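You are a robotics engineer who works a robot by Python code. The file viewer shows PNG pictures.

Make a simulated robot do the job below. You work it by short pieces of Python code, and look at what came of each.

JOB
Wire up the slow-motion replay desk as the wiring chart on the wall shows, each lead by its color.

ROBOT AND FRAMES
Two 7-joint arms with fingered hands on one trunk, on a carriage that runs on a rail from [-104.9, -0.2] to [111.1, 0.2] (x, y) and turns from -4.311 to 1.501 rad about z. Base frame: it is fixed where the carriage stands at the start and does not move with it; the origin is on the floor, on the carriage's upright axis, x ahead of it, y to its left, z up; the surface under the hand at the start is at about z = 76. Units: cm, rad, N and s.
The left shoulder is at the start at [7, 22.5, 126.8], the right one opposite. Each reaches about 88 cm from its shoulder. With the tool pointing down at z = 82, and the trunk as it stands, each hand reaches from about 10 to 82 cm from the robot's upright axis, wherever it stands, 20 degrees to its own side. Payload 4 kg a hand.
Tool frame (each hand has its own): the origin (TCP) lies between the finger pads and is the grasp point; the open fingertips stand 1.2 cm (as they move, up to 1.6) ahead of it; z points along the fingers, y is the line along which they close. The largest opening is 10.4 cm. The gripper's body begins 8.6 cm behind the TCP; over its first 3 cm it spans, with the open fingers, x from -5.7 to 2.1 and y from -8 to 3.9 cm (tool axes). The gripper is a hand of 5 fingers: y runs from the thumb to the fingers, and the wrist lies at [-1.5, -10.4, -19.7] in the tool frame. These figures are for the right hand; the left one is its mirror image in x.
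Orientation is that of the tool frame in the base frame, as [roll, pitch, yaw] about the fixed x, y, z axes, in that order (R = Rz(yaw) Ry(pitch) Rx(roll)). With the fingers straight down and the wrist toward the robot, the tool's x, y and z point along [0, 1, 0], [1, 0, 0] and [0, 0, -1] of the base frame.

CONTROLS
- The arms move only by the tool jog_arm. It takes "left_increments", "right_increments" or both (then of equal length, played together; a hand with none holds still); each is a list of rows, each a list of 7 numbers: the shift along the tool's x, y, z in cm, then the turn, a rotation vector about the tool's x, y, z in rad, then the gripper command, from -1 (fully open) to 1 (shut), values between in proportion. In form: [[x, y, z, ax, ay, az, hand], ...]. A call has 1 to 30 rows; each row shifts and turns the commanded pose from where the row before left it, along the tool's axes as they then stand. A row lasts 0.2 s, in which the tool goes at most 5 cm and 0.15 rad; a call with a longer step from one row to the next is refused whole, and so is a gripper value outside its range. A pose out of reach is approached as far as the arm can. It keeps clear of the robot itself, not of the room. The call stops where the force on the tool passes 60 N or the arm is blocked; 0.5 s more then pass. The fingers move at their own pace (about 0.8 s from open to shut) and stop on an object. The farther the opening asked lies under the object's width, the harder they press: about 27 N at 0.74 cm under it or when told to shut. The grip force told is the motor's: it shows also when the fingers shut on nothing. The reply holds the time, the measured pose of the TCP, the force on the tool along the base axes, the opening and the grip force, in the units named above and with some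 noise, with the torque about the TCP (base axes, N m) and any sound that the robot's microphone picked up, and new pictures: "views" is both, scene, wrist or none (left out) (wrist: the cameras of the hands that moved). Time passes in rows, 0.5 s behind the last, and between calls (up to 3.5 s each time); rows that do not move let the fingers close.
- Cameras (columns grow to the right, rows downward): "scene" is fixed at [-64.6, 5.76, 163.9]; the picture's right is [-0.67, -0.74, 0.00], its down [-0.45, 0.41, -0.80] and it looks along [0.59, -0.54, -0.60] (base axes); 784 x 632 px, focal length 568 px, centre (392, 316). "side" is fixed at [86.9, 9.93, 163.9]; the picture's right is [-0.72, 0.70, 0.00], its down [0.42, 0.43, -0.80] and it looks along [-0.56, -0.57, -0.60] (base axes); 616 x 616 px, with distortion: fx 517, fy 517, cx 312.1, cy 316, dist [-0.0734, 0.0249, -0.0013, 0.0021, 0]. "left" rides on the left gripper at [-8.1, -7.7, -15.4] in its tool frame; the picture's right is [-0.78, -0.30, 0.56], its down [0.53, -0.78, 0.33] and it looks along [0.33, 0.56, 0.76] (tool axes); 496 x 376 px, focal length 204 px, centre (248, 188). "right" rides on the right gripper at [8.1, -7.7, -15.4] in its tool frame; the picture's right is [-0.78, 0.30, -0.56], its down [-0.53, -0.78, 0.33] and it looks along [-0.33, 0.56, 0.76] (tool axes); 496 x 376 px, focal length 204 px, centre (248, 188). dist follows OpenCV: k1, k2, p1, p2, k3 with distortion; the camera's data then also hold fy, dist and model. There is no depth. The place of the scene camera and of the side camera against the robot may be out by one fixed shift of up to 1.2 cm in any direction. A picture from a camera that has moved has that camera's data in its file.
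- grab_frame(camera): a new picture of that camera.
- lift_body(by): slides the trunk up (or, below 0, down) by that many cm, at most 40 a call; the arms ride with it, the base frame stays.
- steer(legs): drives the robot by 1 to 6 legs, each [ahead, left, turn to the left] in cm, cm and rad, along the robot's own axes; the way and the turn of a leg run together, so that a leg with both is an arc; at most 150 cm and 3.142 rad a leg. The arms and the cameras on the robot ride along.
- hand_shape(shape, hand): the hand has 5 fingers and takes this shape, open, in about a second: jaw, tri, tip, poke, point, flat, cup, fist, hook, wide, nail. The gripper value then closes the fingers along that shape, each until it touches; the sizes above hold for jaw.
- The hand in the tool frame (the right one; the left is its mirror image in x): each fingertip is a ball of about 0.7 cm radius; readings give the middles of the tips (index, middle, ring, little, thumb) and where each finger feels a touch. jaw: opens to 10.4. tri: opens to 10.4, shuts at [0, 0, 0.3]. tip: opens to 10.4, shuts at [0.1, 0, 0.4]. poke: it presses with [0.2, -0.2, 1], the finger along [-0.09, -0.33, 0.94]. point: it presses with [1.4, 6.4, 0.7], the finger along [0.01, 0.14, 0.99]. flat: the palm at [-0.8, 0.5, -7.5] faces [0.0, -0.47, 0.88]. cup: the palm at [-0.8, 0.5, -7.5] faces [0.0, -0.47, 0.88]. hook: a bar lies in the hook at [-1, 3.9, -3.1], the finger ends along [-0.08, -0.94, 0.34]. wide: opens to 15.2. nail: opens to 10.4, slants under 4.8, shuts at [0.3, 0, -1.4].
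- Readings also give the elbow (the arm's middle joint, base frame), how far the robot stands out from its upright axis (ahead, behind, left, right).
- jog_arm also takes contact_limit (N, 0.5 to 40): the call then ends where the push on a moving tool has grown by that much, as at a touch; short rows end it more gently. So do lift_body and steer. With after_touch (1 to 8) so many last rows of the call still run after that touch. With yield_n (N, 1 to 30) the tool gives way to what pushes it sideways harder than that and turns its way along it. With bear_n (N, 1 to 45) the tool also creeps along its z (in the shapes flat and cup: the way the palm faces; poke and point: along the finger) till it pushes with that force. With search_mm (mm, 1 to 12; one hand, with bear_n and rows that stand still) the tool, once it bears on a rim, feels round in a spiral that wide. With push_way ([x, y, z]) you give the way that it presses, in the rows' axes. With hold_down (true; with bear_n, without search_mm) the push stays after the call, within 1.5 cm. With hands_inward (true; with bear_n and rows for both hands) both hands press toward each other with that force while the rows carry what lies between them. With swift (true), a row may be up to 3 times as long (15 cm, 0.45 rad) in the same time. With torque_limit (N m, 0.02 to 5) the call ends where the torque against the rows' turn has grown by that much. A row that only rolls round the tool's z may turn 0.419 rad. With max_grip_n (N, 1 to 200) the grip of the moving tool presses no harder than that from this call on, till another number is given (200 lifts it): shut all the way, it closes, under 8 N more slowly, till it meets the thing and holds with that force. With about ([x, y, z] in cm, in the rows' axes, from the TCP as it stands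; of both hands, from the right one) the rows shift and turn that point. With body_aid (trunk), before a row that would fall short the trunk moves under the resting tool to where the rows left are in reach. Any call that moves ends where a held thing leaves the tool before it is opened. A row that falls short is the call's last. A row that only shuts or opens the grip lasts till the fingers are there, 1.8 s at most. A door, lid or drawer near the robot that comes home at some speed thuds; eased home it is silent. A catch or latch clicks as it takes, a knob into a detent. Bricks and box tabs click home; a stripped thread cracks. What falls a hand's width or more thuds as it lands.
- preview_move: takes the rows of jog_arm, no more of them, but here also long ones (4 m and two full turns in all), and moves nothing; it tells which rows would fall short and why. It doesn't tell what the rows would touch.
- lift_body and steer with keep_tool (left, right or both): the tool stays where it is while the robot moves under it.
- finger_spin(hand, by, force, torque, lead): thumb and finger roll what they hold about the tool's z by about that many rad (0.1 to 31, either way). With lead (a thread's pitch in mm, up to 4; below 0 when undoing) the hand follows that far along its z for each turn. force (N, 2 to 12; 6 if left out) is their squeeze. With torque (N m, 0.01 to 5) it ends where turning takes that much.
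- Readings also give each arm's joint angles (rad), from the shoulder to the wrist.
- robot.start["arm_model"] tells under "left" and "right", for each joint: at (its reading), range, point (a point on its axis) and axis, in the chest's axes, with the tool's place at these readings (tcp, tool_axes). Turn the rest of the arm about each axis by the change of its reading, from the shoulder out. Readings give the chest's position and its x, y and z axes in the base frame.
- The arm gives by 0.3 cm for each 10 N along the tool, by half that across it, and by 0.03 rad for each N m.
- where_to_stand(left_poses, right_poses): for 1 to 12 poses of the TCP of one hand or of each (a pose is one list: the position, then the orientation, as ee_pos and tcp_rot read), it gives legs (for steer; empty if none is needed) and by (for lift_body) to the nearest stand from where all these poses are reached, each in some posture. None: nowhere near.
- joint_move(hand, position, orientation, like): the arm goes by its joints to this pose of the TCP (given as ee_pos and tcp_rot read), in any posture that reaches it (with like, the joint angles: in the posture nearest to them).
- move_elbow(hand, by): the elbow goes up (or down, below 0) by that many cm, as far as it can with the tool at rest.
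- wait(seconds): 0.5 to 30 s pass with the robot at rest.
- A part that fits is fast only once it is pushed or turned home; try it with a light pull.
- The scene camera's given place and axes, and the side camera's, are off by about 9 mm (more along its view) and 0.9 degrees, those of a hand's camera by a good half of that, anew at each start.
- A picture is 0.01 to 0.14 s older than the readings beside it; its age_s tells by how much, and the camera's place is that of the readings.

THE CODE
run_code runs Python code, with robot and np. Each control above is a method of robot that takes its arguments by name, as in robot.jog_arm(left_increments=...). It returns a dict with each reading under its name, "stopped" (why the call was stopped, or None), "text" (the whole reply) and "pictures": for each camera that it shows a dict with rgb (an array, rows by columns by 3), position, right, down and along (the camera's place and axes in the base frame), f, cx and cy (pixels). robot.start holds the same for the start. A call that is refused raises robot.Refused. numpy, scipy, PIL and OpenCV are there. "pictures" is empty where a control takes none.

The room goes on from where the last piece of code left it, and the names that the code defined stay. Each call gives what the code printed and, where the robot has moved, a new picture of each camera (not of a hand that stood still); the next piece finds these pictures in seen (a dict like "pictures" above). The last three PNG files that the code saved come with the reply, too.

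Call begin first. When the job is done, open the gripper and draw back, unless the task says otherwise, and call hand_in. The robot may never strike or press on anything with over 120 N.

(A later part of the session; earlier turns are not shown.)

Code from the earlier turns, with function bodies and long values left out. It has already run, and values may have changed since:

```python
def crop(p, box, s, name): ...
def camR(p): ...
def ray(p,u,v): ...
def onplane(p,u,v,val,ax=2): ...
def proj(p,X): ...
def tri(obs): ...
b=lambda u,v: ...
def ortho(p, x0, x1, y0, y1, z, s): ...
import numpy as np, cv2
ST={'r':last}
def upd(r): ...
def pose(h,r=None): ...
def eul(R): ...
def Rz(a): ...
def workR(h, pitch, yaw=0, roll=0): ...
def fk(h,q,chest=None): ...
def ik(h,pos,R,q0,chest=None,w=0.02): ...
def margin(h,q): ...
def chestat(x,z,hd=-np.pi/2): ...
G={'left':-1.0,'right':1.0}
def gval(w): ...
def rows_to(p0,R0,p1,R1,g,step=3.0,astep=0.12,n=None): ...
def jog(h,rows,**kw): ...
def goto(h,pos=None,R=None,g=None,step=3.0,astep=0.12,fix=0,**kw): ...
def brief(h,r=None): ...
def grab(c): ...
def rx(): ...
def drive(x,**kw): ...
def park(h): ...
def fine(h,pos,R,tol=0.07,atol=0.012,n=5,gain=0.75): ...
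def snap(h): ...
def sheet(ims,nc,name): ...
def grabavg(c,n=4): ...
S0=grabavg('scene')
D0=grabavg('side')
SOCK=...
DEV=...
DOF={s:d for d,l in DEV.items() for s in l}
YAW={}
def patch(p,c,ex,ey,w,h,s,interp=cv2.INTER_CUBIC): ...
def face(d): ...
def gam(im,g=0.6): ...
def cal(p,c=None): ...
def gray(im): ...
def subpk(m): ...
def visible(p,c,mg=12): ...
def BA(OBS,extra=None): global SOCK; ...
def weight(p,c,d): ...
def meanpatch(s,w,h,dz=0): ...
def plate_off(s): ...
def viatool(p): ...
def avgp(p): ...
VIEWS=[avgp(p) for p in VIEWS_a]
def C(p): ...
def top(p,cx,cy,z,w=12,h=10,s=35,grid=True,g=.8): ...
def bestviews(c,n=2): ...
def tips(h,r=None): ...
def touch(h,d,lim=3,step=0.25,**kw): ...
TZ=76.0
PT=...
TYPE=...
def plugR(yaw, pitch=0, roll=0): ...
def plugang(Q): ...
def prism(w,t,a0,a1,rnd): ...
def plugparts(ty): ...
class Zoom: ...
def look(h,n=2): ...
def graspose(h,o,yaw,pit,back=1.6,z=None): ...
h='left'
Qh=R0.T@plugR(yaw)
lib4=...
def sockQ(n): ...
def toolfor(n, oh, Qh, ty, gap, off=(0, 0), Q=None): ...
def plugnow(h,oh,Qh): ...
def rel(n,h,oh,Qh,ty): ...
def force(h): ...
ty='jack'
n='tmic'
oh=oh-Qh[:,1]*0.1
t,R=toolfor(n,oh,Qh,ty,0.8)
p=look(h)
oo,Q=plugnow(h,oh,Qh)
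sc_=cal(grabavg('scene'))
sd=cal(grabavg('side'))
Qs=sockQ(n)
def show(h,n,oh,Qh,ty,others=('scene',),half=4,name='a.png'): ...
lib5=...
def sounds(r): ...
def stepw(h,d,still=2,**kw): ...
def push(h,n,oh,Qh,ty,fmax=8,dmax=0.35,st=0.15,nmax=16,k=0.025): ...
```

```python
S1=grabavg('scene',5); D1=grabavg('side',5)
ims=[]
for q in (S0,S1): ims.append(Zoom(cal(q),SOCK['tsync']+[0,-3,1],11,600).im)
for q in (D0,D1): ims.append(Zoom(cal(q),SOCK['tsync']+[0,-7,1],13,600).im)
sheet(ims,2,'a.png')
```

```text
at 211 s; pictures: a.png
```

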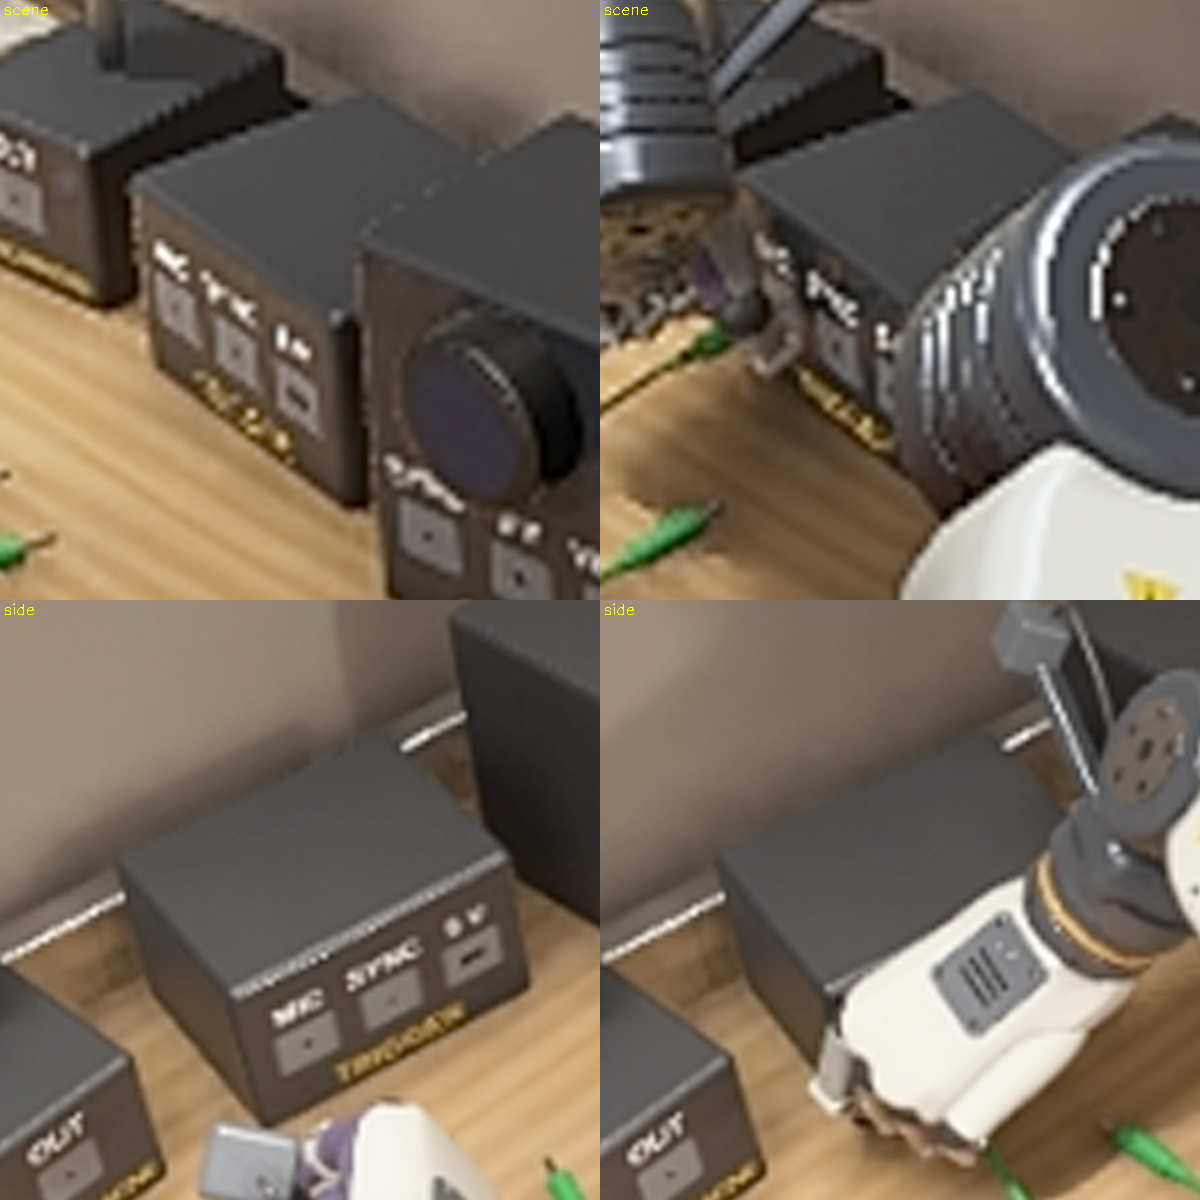

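```python
push(h,n,oh,Qh,ty,fmax=14,dmax=0.9,nmax=8)
Z=show(h,n,oh,Qh,ty); brief(h)
```

```text
rel [0.01 1.28 0.07] F [ 1.1  -7.89  0.12] w 0.28 18.1 
 rel [ 0.05  1.2  -0.07] F [ 1.22 -8.55  0.78] w 0.28 17.8 
 rel [ 0.08  1.55 -0.05] F [ 0.73 -9.31  1.22] w 0.28 17.5 
 rel [0.05 1.51 0.05] F [ 0.73 -9.34  1.53] w 0.28 18.3 
 rel [0.03 1.82 0.1 ] F [ 1.6  -6.01  1.14] w 0.28 17.7 
 rel [-0.03  2.    0.06] F [-0.17 -5.36  0.77] w 0.28 18.1 
 rel [-0.02  2.05  0.08] F [ 0.33 -9.32  0.08] w 0.28 18.3 
 rel [0.03 2.09 0.13] F [ -0.3  -10.76   1.14] w 0.32 18.0 
ee_pos: [54.65, -69.01, 78.81] | tcp_rot: [3.136, 0.439, 1.517] | wrist_force: [0.2, 11.3, 0.8] | mean force: [0.61, 11.14, 0.98] | moment: [-0.1, -0.01, -0.04] | gripper_width: 0.32 | grip_force: 18.1 | touch: [[-0.3, 0.26, -1.0], -, -, -, [-0.53, -0.63, -1.06]] | joint angles: [0.639, 0.3, -0.565, 0.97, -0.213, -1.279, 2.1]
at 218 s; pictures: scene, left, side, a.png
```

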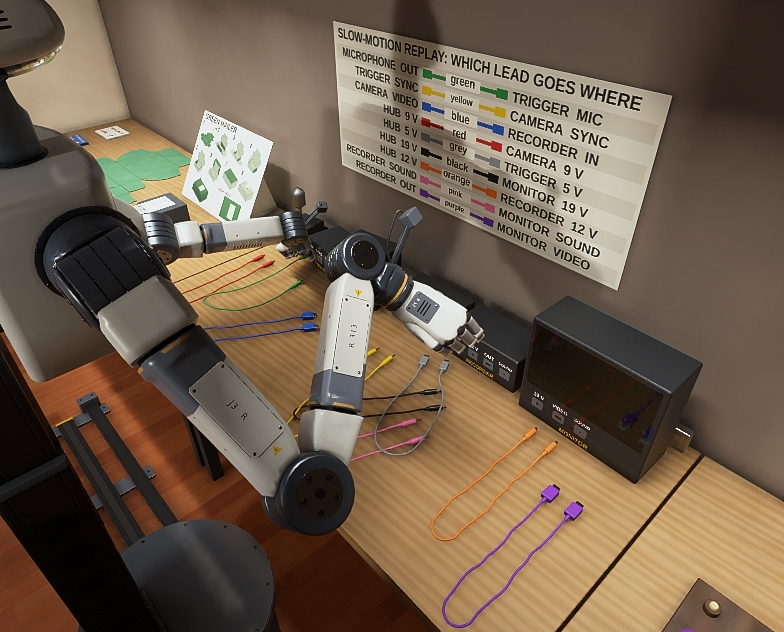

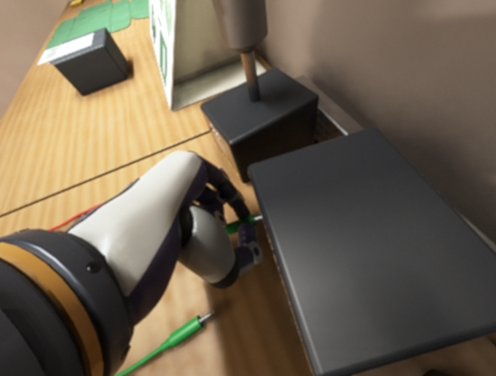

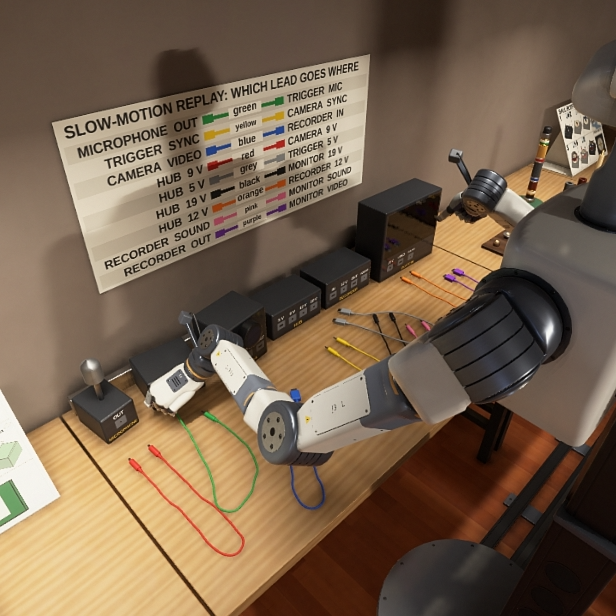

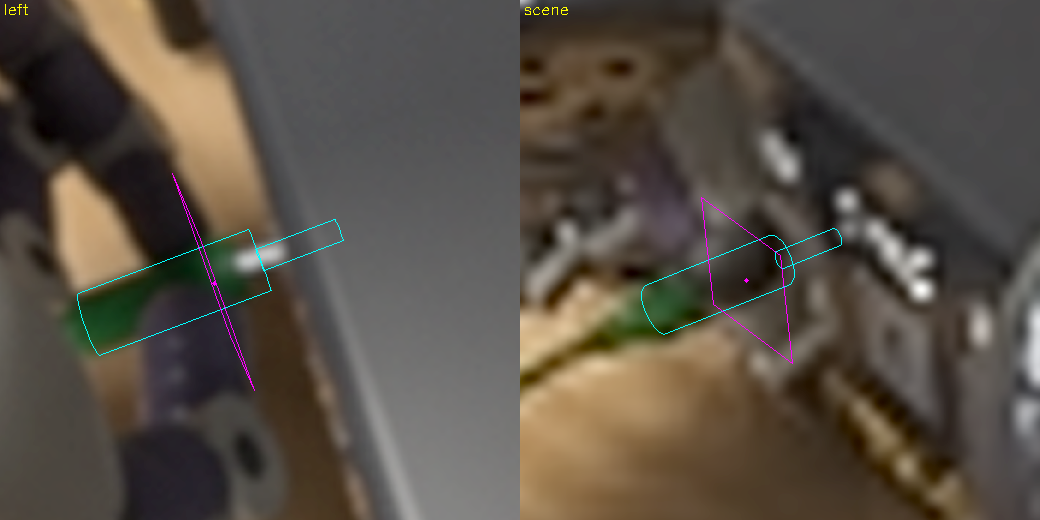

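```python
pn=Z[0].p
ims=[top(pn,50,-74,84.0,20,18,30,g=.6),top(cal(grabavg('side')),50,-74,84.0,20,18,30,g=.6),top(p,50,-74,84.0,20,18,30,g=.6),top(cal(D0),50,-74,84.0,20,18,30,g=.6)]
sheet(ims,2,'a.png')
```

```text
at 218 s; pictures: a.png
```

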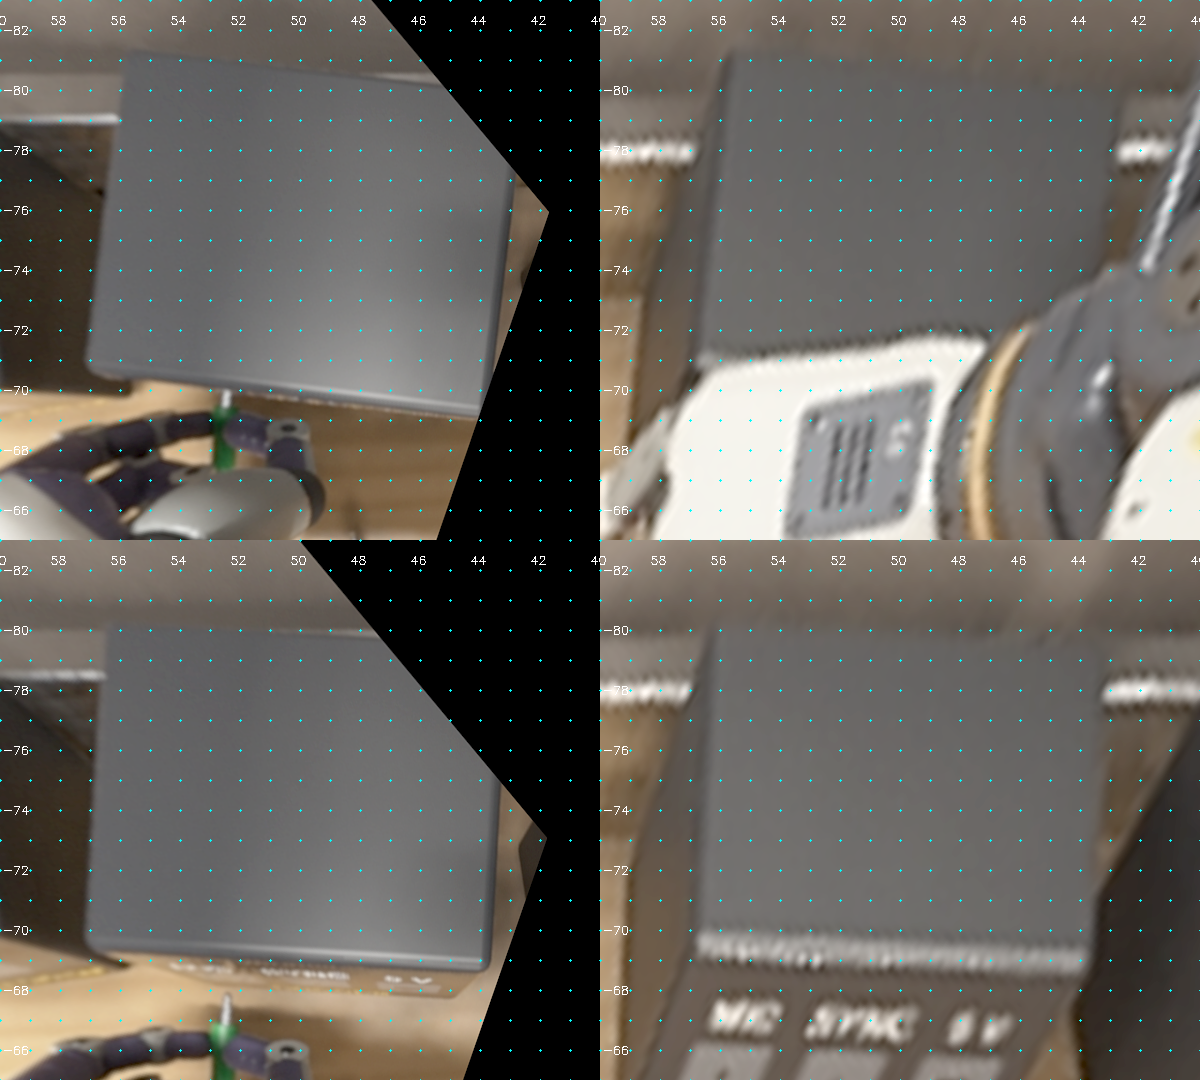

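```python
def movedev(d,p_old,p_new,dyaw):
    for s in DEV[d]:
        SOCK[s]=np.r_[p_new,0]+Rz(np.radians(dyaw))@(SOCK[s]-np.r_[p_old,0])
    YAW[d]+=dyaw
movedev('trig',[56.95,-69.4],[56.9,-70.55],-3.2); print(SOCK['tmic'],rel(n,h,oh,Qh,ty))
t,R=pose(h); oo,Q=plugnow(h,oh,Qh); piv=oo; Rr_=Rz(np.radians(-2.5))
goto(h,piv+Rr_@(t-piv),Rr_@R); upd(robot.wait(seconds=0.5)); print(force(h))
push(h,n,oh,Qh,ty,fmax=19,dmax=1.2,nmax=8)
Z=show(h,n,oh,Qh,ty); brief(h)
```

```text
[ 54.31 -70.08  79.78] [0.07 1.08 0.13]
[-0.8  10.19  1.79]
 rel [-0.05  1.01  0.08] F [ -1.42 -11.76   1.46] w 0.32 18.0 
 rel [0.04 1.23 0.17] F [ -0.67 -12.5    0.61] w 0.32 17.5 
 rel [-0.09  1.51  0.15] F [  0.42 -13.5    0.83] w 0.3 18.2 
 rel [-0.05  1.58  0.08] F [ -0.34 -10.26   0.53] w 0.3 17.7 ['heard: snap']
ee_pos: [54.57, -69.51, 78.77] | tcp_rot: [3.133, 0.433, 1.475] | wrist_force: [0.2, 9.6, 0.4] | mean force: [0.87, 10.34, 0.19] | moment: [-0.09, 0.05, -0.04] | gripper_width: 0.3 | grip_force: 18.2 | touch: [[-0.35, 0.3, -1.04], -, -, -, [-0.37, -0.74, -1.12]] | joint angles: [0.649, 0.304, -0.569, 0.956, -0.204, -1.248, 2.065]
at 224 s; pictures: scene, left, side, a.png
```

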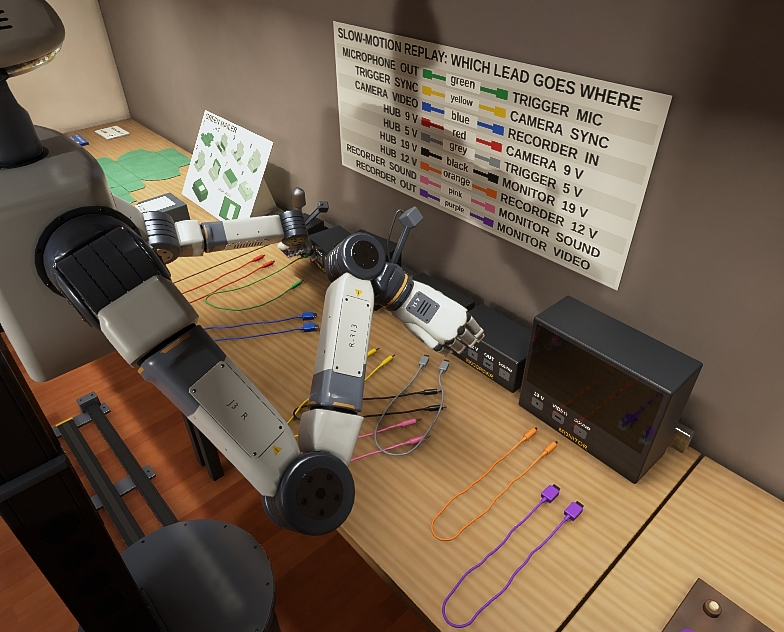

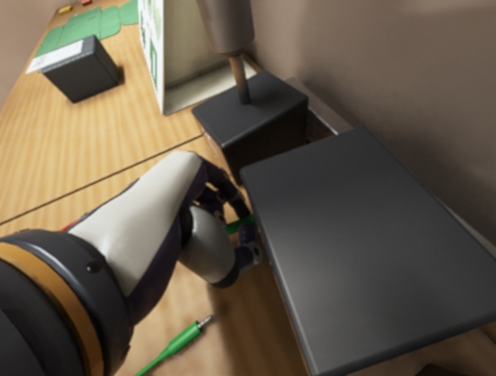

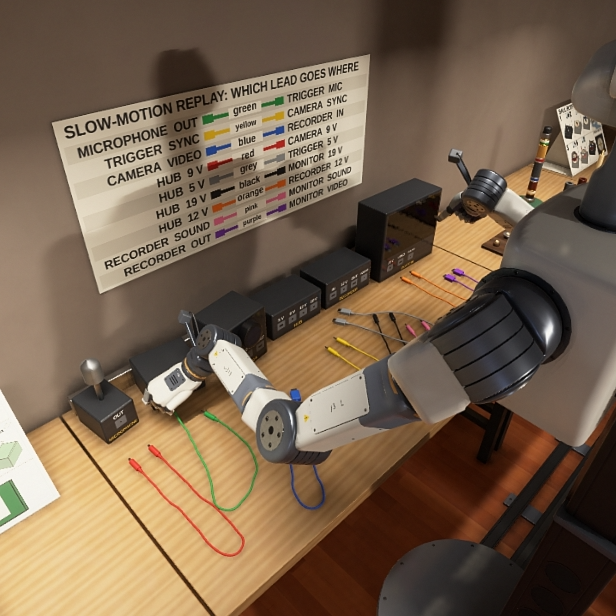

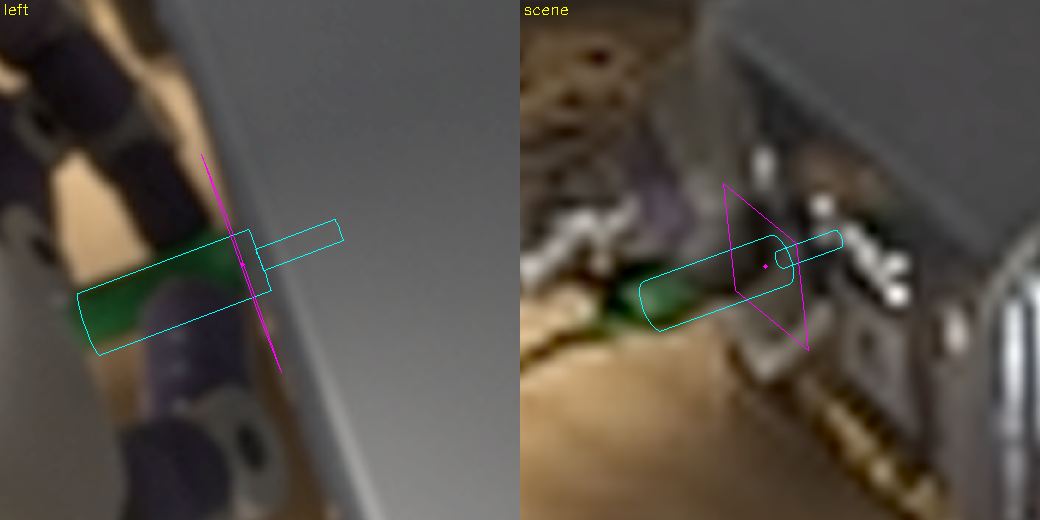

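```python
lib6=r'''
def unload(h,n,target=0.0,tol=1.0,nmax=6):
    Qs=sockQ(n)
    for i in range(nmax):
        F=Qs.T@force(h); E=F-np.array([0,target,0])
        if np.abs(E).max()<tol: break
        stepw(h,Qs@np.clip(E*np.array([.02,.035,.02]),-.25,.25),3)
    return Qs.T@force(h)
def release(h,n,w=1.9):
    Qs=sockQ(n); G[h]=gval(w); jog(h,[[0,0,0,0,0,0,G[h]]]*2); p,R=pose(h)
    goto(h,p+[0,0,1.8]-Qs[:,1]*0.8,R,step=0.6,contact_limit=6); p,R=pose(h)
    goto(h,p+[0,0,3.5]-Qs[:,1]*6,R,step=2)
'''
exec(lib6)
push(h,n,oh,Qh,ty,fmax=13,dmax=1.2,nmax=3)
print(unload(h,n),rel(n,h,oh,Qh,ty))
print(unload(h,n,target=3,tol=0.8),rel(n,h,oh,Qh,ty),sounds(ST['r']))
print(unload(h,n),rel(n,h,oh,Qh,ty))
release(h,n); brief(h)
p=look(h); Qs=sockQ(n)
sheet([Zoom(p,SOCK[n],5).plug(ty,SOCK[n],Qs).sock(n).im,Zoom(cal(grabavg('side')),SOCK[n],6).plug(ty,SOCK[n],Qs).sock(n).im],2,'a.png')
```

```text
rel [0.04 1.67 0.11] F [  0.1  -10.83   0.71] w 0.31 18.3 
 rel [0.04 1.68 0.12] F [  0.75 -13.79   1.35] w 0.31 17.7 
[ 3.18 -0.96 -0.01] [-0.15  1.43  0.17]
[-0.2   2.72 -0.21] [-0.06  1.46  0.21] []
[-0.33  0.02 -0.45] [0.04 1.52 0.24]
ee_pos: [55.46, -62.87, 84.45] | tcp_rot: [3.134, 0.437, 1.475] | wrist_force: [-0.1, 0.4, 0.7] | moment: [0.04, -0.04, -0.01] | gripper_width: 1.95 | grip_force: 0.0 | joint angles: [0.452, 0.471, -0.511, 1.475, -0.141, -1.513, 2.016]
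at 242 s; pictures: scene, left, side, a.png
```

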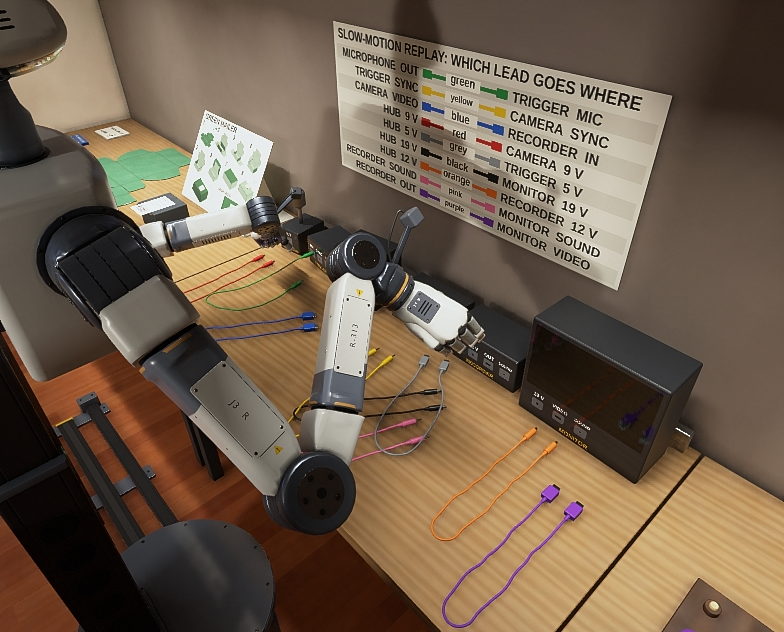

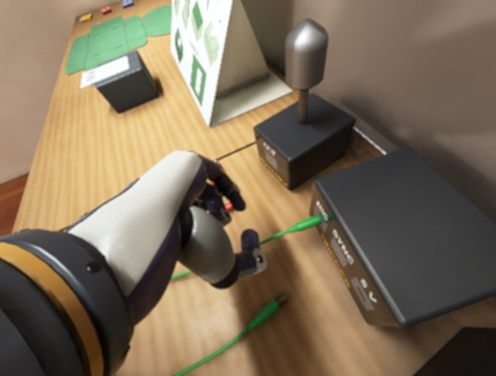

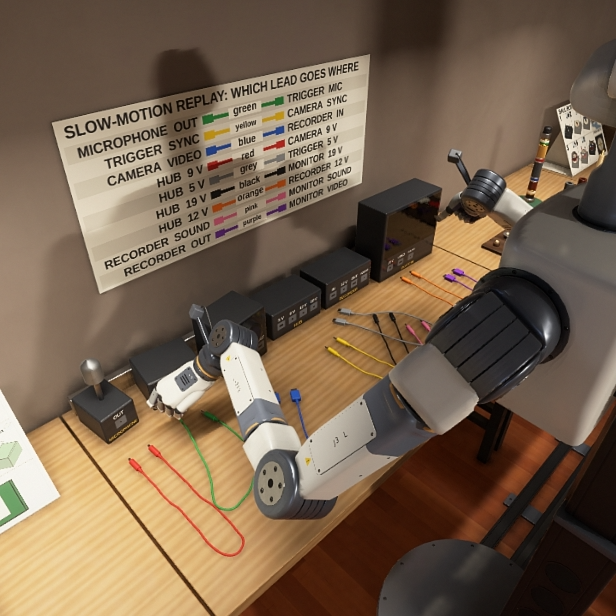

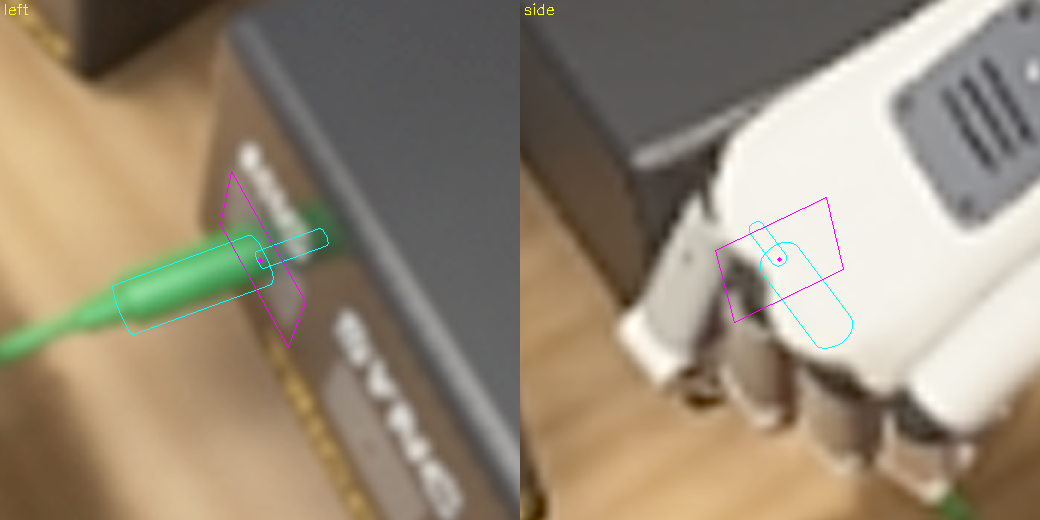

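```python
def near_views(c,h,n=1,umin=30,umax=300):
    l=[]
    for p0 in VIEWS:
        if p0['cam']!=h: continue
        p=cal(p0); uv=proj(p,c)[0]; u=uv[0] if h=='right' else 496-uv[0]
        if umin<u<umax and 40<uv[1]<320: l.append((np.linalg.norm(c-p['position']),p))
    l.sort(key=lambda a:a[0]); return [p for _,p in l[:n]]
ims=[top(cal(D0),32,-73,89.8,20,20,22,g=.55),top(cal(S0),32,-73,89.8,20,20,22,g=.55),top(near_views(np.array([32,-73,89.8]),'right',2,60)[-1],32,-73,89.8,20,20,22,g=.55),
     top(cal(D0),65,-74,84,20,20,22,g=.55),top(cal(S0),65,-74,84,20,20,22,g=.55),top(p,65,-74,84,20,20,22,g=.55)]
sheet(ims,3,'a.png')
ex,ey=face('cam'); nn=-sockQ('c9')[:,1]; ims=[]
for dd in (2.0,2.5,3.0):
  for q in (cal(S0),cal(D0)):
    im=gam(patch(q,SOCK['c9']+nn*dd+[0,0,6],ex,ey,10,10,22),.5).copy(); cv2.line(im,(110,0),(110,220),(0,255,0)); cv2.line(im,(0,110),(220,110),(0,255,0)); cv2.putText(im,str(dd),(3,14),0,.5,(255,255,0)); ims.append(im)
sheet(ims,6,'b.png')
```

```text
at 242 s; pictures: a.png, b.png
```

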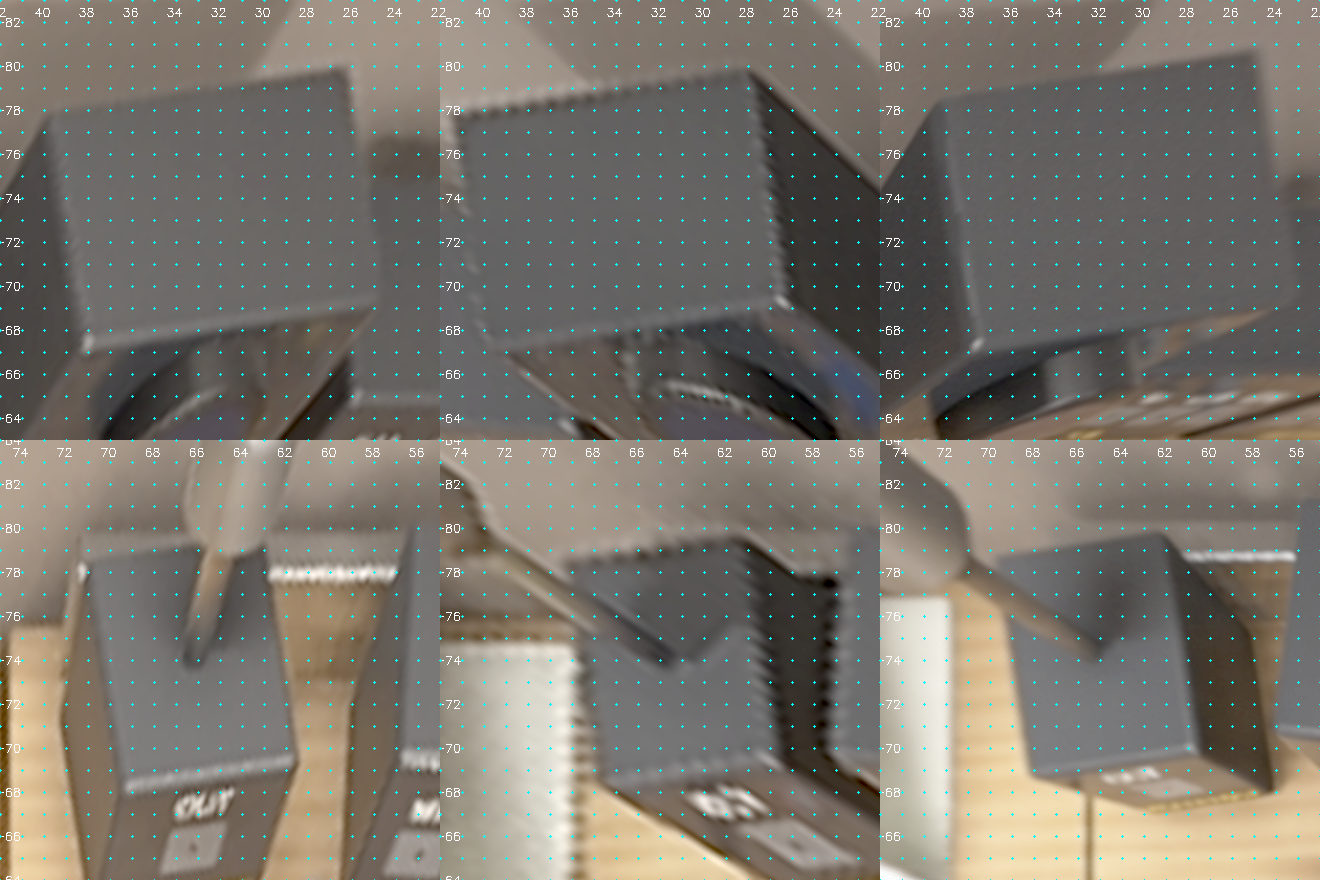

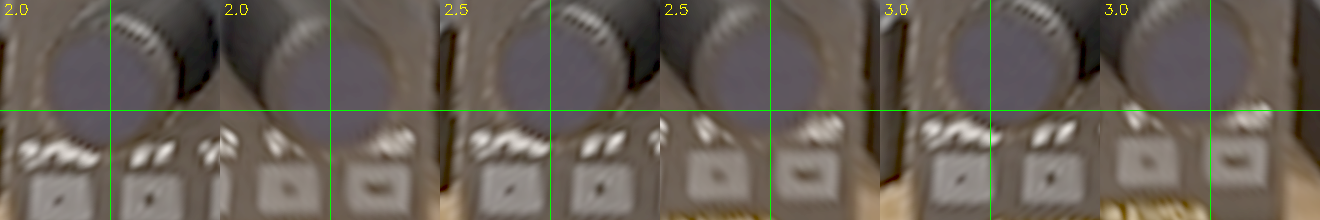

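```python
lib7=r'''
from scipy.optimize import minimize
from scipy.spatial import ConvexHull
COL={'green':(70,160,75),'yellow':(215,185,45),'pink':(225,120,155),'red':(220,60,50),'orange':(230,125,45),'grey':(150,150,150),'black':(50,50,50),'blue':(55,90,175),'purple':(125,55,175)}
def chroma(a):
    a=np.asarray(a,float)+4; return a/a.sum(-1,keepdims=True)
def softmask(p,parts,o,Q,PX,soft=0.6):
    m=np.zeros(len(PX))
    for P_ in parts:
        E=ConvexHull(proj(p,o+P_@Q.T)).equations; d=(PX@E[:,:2].T+E[:,2]).max(1); m=np.maximum(m,1/(1+np.exp(np.clip(d/soft*1.7,-30,30))))
    return m
def alpha(p,col,o,half=4.5):
    uv=proj(p,o)[0]; r=half*p['f']/((o-p['position'])@p['along']); H,W=p['rgb'].shape[:2]
    u0,u1,v0,v1=max(0,int(uv[0]-r)),min(W,int(uv[0]+r)+1),max(0,int(uv[1]-r)),min(H,int(uv[1]+r)+1)
    I=p['rgb'][v0:v1,u0:u1].reshape(-1,3).astype(float); U,V=np.meshgrid(np.arange(u0,u1)+.5,np.arange(v0,v1)+.5); PX=np.c_[U.ravel(),V.ravel()]
    c=chroma(I); wood=(abs(c-chroma((195,155,112))).max(1)<0.045); bg=np.median(c[wood],0) if wood.sum()>30 else chroma((195,155,112))
    d=chroma(COL[col])-bg; a=(c-bg)@d/(d@d); perp=np.linalg.norm(c-bg-np.outer(a,d),axis=1)/np.linalg.norm(d)
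    th={'grey':.55,'black':.5,'orange':.45,'yellow':.4}.get(col,.35)
    A=np.clip((a-th)/(0.9*th)+.5,0,1)*np.clip(1.8-2.2*perp/np.maximum(a,.5),0,1)
    if col=='black':
        lum=I.mean(1); A=np.maximum(A,np.clip((0.62-lum/np.median(lum[wood]))/.3+.0,0,1))
    return PX,A
def fitplug(p,col,o,yaw,z=None,search=True):
    ty=TYPE[col]; k=PT[ty]; z=TZ+k['t']/2-0.05 if z is None else z
    o=np.array([o[0],o[1],z],float); PX,A=alpha(p,col,o-plugR(yaw)[:,1]*1.2,5)
    pp=plugparts(ty); parts=pp if col in('grey','black') else [pp[0],pp[2]]
    def cost(x): return -(softmask(p,parts,np.array([x[0],x[1],z]),plugR(x[2]*10),PX)*(A-0.45)).sum()
    x0=np.array([o[0],o[1],yaw/10])
    if search:
        c=[x0+[a,b,g] for a in np.arange(-1.2,1.3,.4) for b in np.arange(-1.2,1.3,.4) for g in(-1.2,0,1.2)]; x0=min(c,key=cost)
    s=minimize(cost,x0,method='Nelder-Mead',options=dict(xatol=.005,fatol=.005,initial_simplex=x0+np.vstack([np.zeros(3),np.eye(3)*.25])))
    x=s.x; m=softmask(p,parts,np.array([x[0],x[1],z]),plugR(x[2]*10),PX)
    return np.array([x[0],x[1],z]),x[2]*10,float((m*A).sum()/m.sum())
'''
exec(lib7)
PL={'R1':('red',(63.05,-61.8),2),'R2':('red',(67.8,-61.5),2),'B1':('blue',(34.1,-55.4),-30),'B2':('blue',(30,-52.9),-30),'Y1':('yellow',(13.4,-58.1),0),'Y2':('yellow',(8.9,-59.2),7),
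'G1':('grey',(3.4,-64.9),25),'G2':('grey',(-.9,-67.1),25),'O1':('orange',(-26.4,-65.3),0),'O2':('orange',(-31.2,-65.3),0),'K1':('black',(-5.2,-59.5),-33),'P1':('pink',(-8.2,-50),-20),'U1':('purple',(-37.2,-57.4),0),'U2':('purple',(-42,-57.4),0)}
ims=[]
for k,(col,xy,yw) in PL.items():
    vs=bestviews(np.array([*xy,76.5]),1)
    if not vs: print(k,'no view'); continue
    q=vs[0]; oo,yy,sc0=fitplug(q,col,xy,yw); print(k,oo,round(yy,1),round(sc0,2),[ (lambda r_:(r_[0][:2],round(r_[1],1)))(fitplug(v,col,oo,yy,search=False)) for v in vs[1:]])
    ims.append(Zoom(q,oo-plugR(yy)[:,1],3.2,250).plug(TYPE[col],oo,plugR(yy)).im); PL[k]=(col,oo[:2],yy)
sheet(ims,5,'a.png')
```

```text
R1 [ 63.16 -61.75  76.5 ] 3.9 0.95 [(array([ 63.02, -61.52]), np.float64(2.4))]
R2 [ 67.9  -61.45  76.5 ] 4.3 0.97 []
B1 [ 34.23 -55.46  76.45] -30.7 0.97 []
B2 [ 30.11 -52.9   76.45] -31.3 0.96 [(array([ 30.1 , -52.89]), np.float64(-31.8))]
Y1 [ 13.48 -57.86  76.45] 0.3 0.99 [(array([ 13.32, -57.65]), np.float64(-0.7))]
Y2 [  8.95 -58.88  76.45] 7.3 0.99 [(array([  9.04, -59.05]), np.float64(6.8))]
G1 [  3.5  -64.72  76.35] 25.9 0.91 [(array([  3.45, -64.66]), np.float64(26.2))]
G2 [ -0.83 -66.9   76.35] 25.3 0.89 [(array([ -0.87, -66.88]), np.float64(25.6))]
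O1 [-26.47 -65.07  76.5 ] 0.3 0.98 []
O2 [-31.24 -65.02  76.5 ] 0.3 0.98 []
K1 [ -5.77 -58.72  76.5 ] -35.3 0.92 [(array([ -5.84, -58.9 ]), np.float64(-36.0))]
P1 no view
U1 no view
U2 no view
at 242 s; pictures: a.png
```

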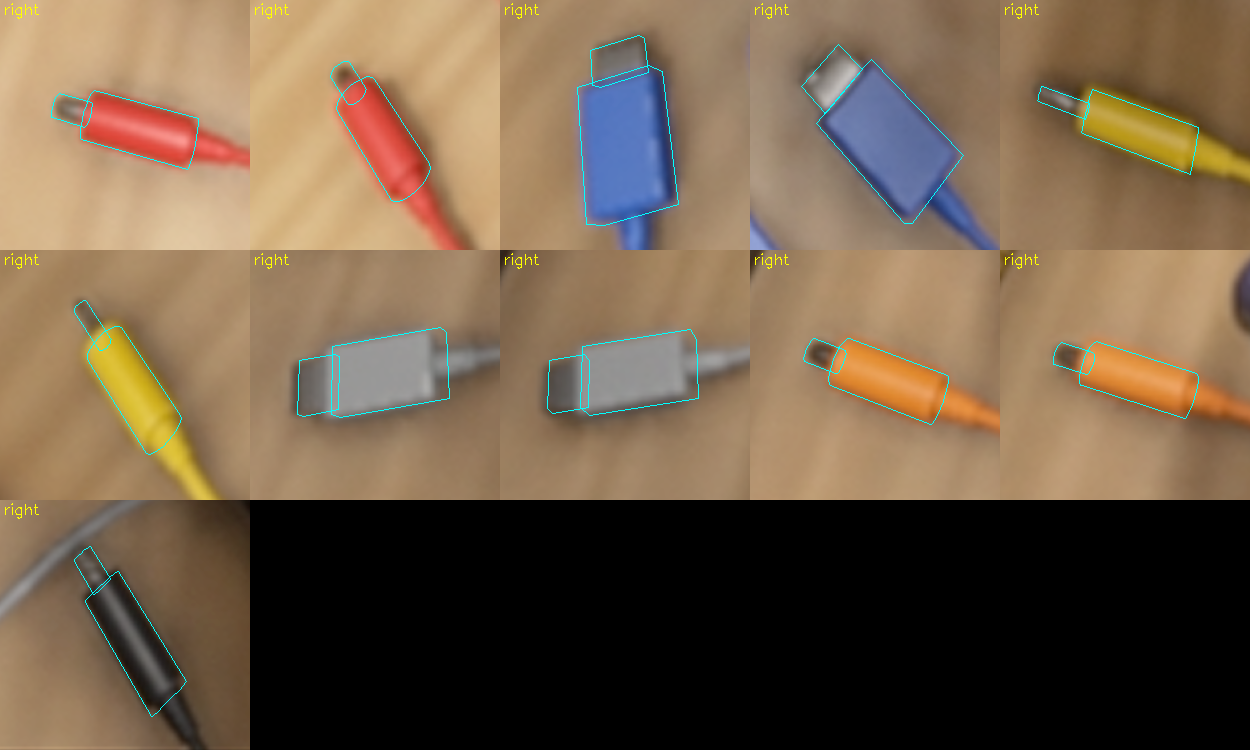

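```python
PT['usb']['L']=2.6
lib8=r'''
SGN={'left':1,'right':-1}
def nailmid(h): return np.array([-0.29*SGN[h],-0.09,-1.46])
def setw(h,w):
    G[h]=gval(w); return jog(h,[[0,0,0,0,0,0,G[h]]])
def qtouch(h,d,lim=2,step=0.15):
    p,R=pose(h); rows=rows_to(p,R,p+np.array(d,float),R,G[h],step)
    return upd(robot.jog_arm(**{h+'_increments':rows[:30]},contact_limit=lim,views='none'))
def gpose(h,o,yaw,pit,back,z,roll=0):
    R=workR(h,pit,yaw,roll); c=np.array(o,float)-plugR(yaw)[:,1]*back; c[2]=z; return c-R@nailmid(h),R
def survey_plug(h,col,xy,yaw,pit=30,hi=88,zl=82.5,bk=6.0):
    o=np.array([xy[0],xy[1],76.5]); t,R=gpose(h,o,yaw,pit,bk,zl)
    p0,R0=pose(h)
    if np.linalg.norm((p0-t)[:2])>3:
        if p0[2]<hi: goto(h,[p0[0],p0[1],hi],R0)
        goto(h,[t[0],t[1],max(hi,t[2])],R)
    goto(h,t,R,contact_limit=None) if False else goto(h,t,R)
    p=look(h); o,yaw,s=fitplug(p,col,o,yaw); print('fit',o,round(yaw,1),round(s,2))
    return p,o,yaw,s
def touchdown(h,col,o,yaw,pit,back,extra=1.1,roll=0):
    k=PT[TYPE[col]]; setw(h,k['w']+extra)
    t,R=gpose(h,o,yaw,pit,back,78.3,roll)
    goto(h,t+[0,0,2.0],R,step=1.5); goto(h,t,R,step=0.7); e=fine(h,t,R)
    r=qtouch(h,[0,0,-2.0]); tp=tips(h)[[0,4]]; Q=plugR(yaw)
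    print('touch',bool(r['stopped']),r.get(h+'_touch'),'tips rel',((tp-o)@Q).round(2).tolist(),'z',tp[:,2].round(2),'q',r[h+'_joint angles'])
    return look(h)
def close(h,o,yaw,F=18,lift=1.6):
    down=[float(v) for v in pose(h)[1].T@np.array([0,0,-1.])]
    jog(h,[[0,0,0,0,0,0,G[h]]]*2,bear_n=3,push_way=down)
    r=jog(h,[[0,0,0,0,0,0,1.0]]*3,bear_n=3,push_way=down,max_grip_n=5); print('shut w',r[h+'_gripper_width'],r[h+'_grip_force'],r.get(h+'_touch'))
    p0=look(h); t0,R0=pose(h); oh=R0.T@(o-t0); Qh=R0.T@plugR(yaw)
    r=goto(h,t0+[0,0,lift],R0,step=0.8)
    if r['stopped']: return oh,Qh,p0,look(h)
    for f in (10,14,F):
        r=jog(h,[[0,0,0,0,0,0,1.0]]*3,max_grip_n=f)
        if r['stopped']: break
    p1=look(h); r=ST['r']; print('held w',r[h+'_gripper_width'],r[h+'_grip_force'],r.get(h+'_touch'),r[h+'_fingertips'][0],r[h+'_fingertips'][4])
    return oh,Qh,p0,p1
def zp(p,ty,o,Q,half=3.6,size=440): return Zoom(p,o-Q[:,1]*0.8,half,size).plug(ty,o,Q).im
'''
exec(lib8)
h='left'; goto(h,[52,-55,90],None); drive(0)
col='blue'; ty=TYPE[col]
p,o,yaw,s=survey_plug(h,col,PL['B2'][1],PL['B2'][2],32)
if s>0.85:
    p1=touchdown(h,col,o,yaw,32,1.7); sheet([zp(p,ty,o,plugR(yaw)),zp(p1,ty,o,plugR(yaw))],2,'a.png')
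```

```text
goto off by 0.46 0.002
fit [ 30.28 -52.91  76.45] -31.1 0.98
touch True [[0.19, 3.44, -1.12], None, None, None, None] tips rel [[2.54, -1.69, 1.13], [-2.19, -1.78, 1.2]] z [77.58 77.65] q [-0.002, 0.639, -0.51, 1.738, -0.225, -1.004, 2.025]
at 257 s; pictures: scene, right, left, side, a.png
```

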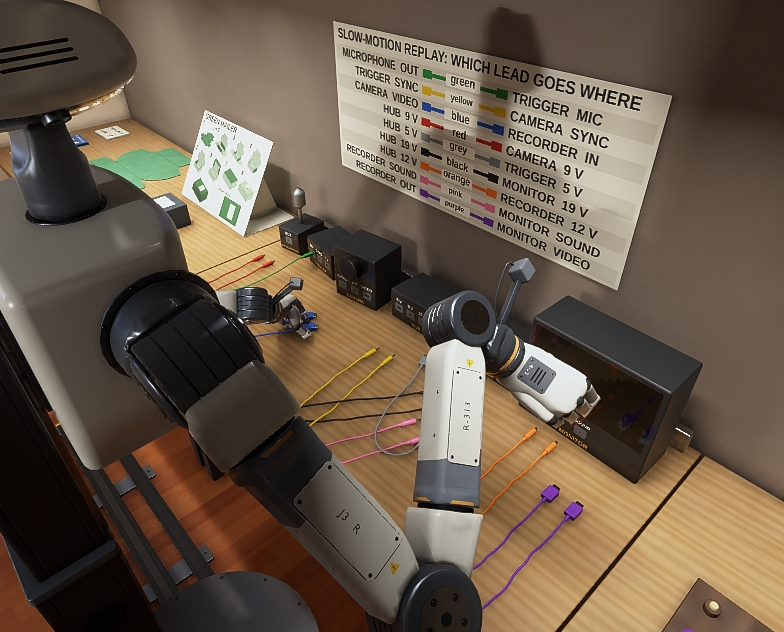

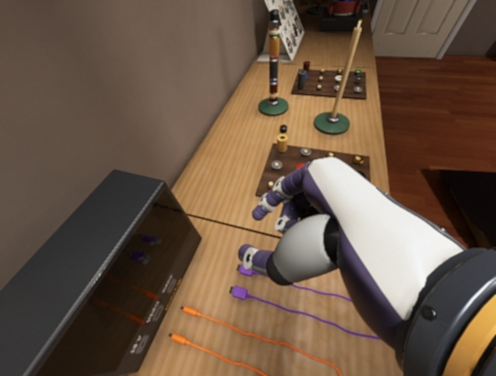

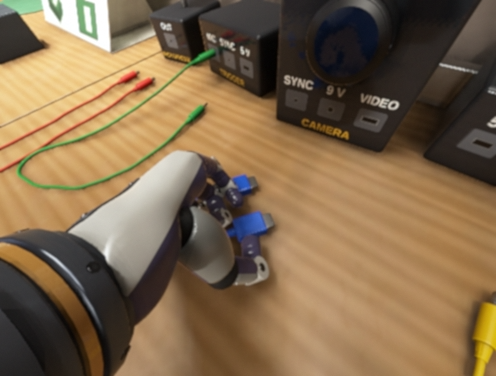

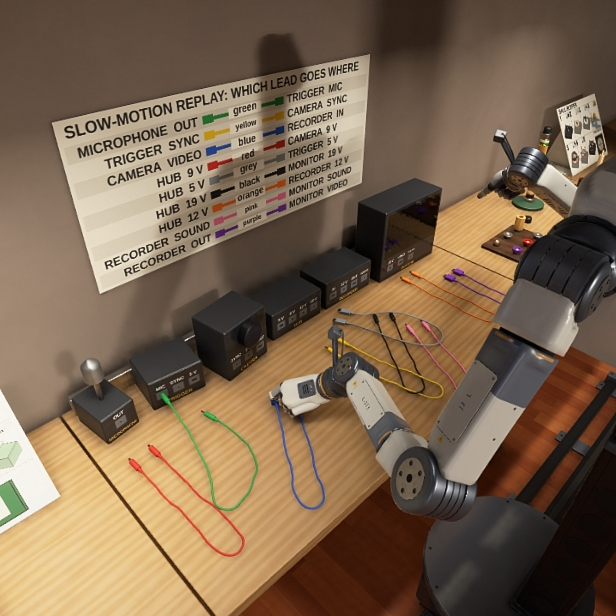

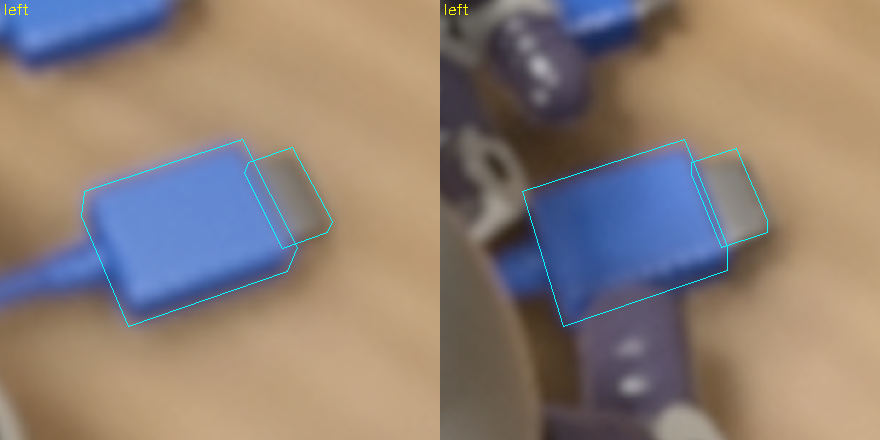

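```python
Q=plugR(yaw); sdv=-Q[:,0]
stepw(h,[0,0,0.1]); goto(h,pose(h)[0]+sdv*0.7,None,step=0.3)
r=qtouch(h,[0,0,-1.0]); print(r.get(h+'_touch'),tips(h)[[0,4],2])
stepw(h,[0,0,0.08]); r=qtouch(h,sdv*1.3,lim=4,step=0.2); print(r['stopped'])
r=qtouch(h,sdv*-0.5+[0,0,0.3],lim=4,step=0.2)
r=qtouch(h,[0,0,-1.0]); print(r.get(h+'_touch'),tips(h)[[0,4],2])
p1=look(h); o,yaw,s=fitplug(p1,col,o+sdv*1.2,yaw); print(o,yaw,s,((tips(h)[[0,4]]-o)@plugR(yaw)).round(2))
sheet([zp(p1,ty,o,plugR(yaw))],1,'a.png')
```

```text
[[0.27, 4.08, -1.34], None, None, None, None] [77.56 77.63]
None
None [76.91 76.98]
[ 29.44 -52.36  76.45] -29.448470952365167 0.9473187867514007 [[ 2.07 -1.85  0.47]
 [-2.65 -2.09  0.54]]
at 265 s; pictures: scene, left, side, a.png
```

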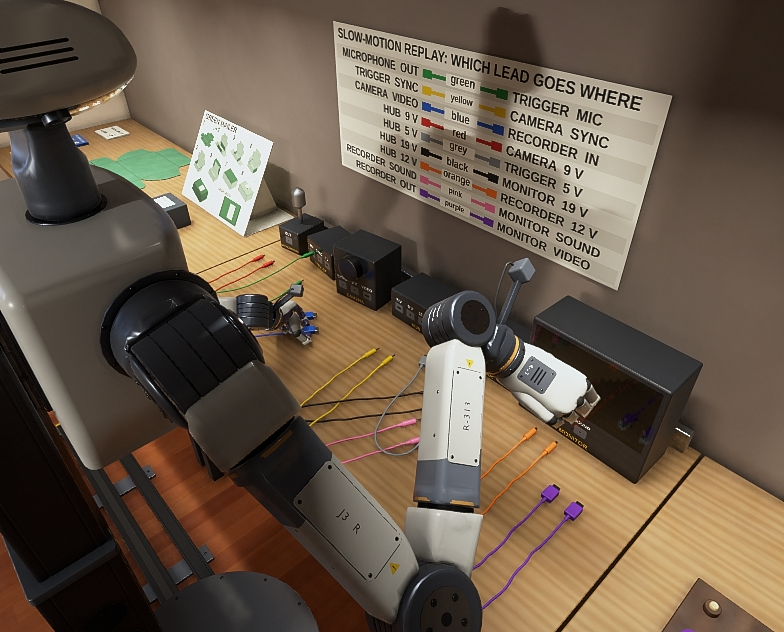

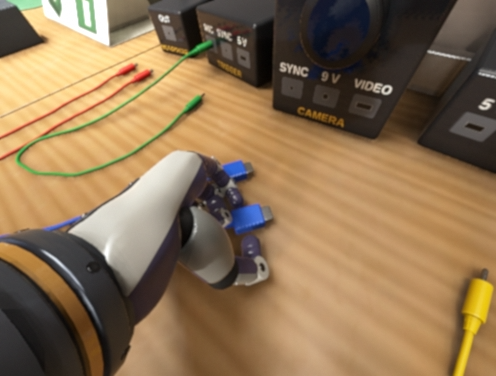

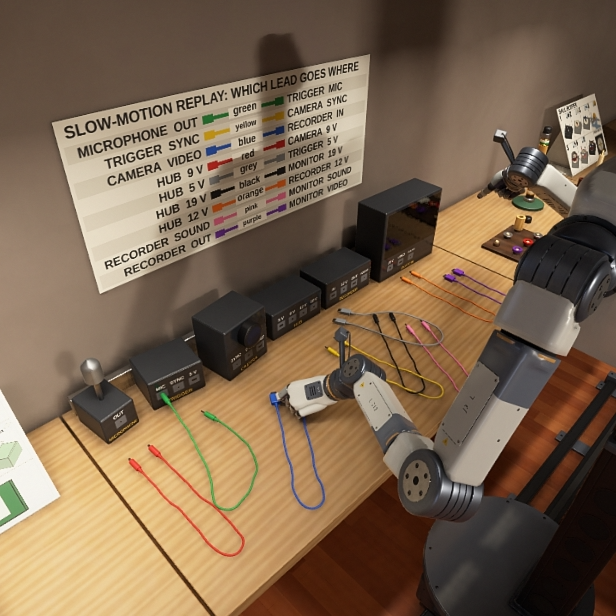

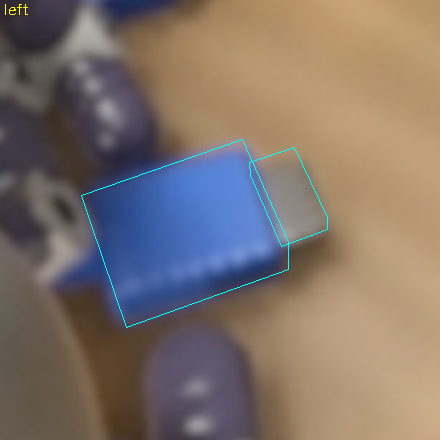

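```python
lib9=r'''
SHAPE={'left':'nail','right':'tip'}
def nailmid(h):
    return np.array([-0.29*SGN[h],-0.09,-1.46]) if SHAPE[h]=='nail' else np.array([-0.08*SGN[h],-0.02,0.42])
def shape(h,s,w=2.4):
    if SHAPE[h]!=s:
        upd(robot.hand_shape(shape=s,hand=h)); SHAPE[h]=s; G[h]=-1; setw(h,w)
'''
exec(lib9)
goto(h,pose(h)[0]+[0,0,7],None); shape(h,'tip')
p1=touchdown(h,col,o,yaw,36,1.6,extra=0.9,roll=-6*SGN[h])
oh,Qh,p2,p3=close(h,o,yaw)
oo,Q=plugnow(h,oh,Qh)
sheet([zp(p1,ty,o,plugR(yaw)),zp(p2,ty,o,plugR(yaw)),zp(p3,ty,oo,Q)],3,'a.png')
```

```text
touch True [[0.51, 2.15, 1.05], None, None, None, None] tips rel [[2.32, -1.57, 0.53], [-2.07, -1.67, 1.0]] z [76.98 77.45] q [-0.07, 0.653, -0.431, 1.803, -0.127, -0.962, 2.051]
shut w 1.9 3.3 [[0.21, 1.27, 0.63], None, None, None, [-0.03, -1.02, 0.35]]
held w 1.67 7.8 [[0.05, 1.12, 0.34], None, None, None, [-0.1, -0.95, 0.36]] [-0.01, 1.54, 0.38] [-0.03, -1.59, 0.32]
at 284 s; pictures: scene, left, side, a.png
```

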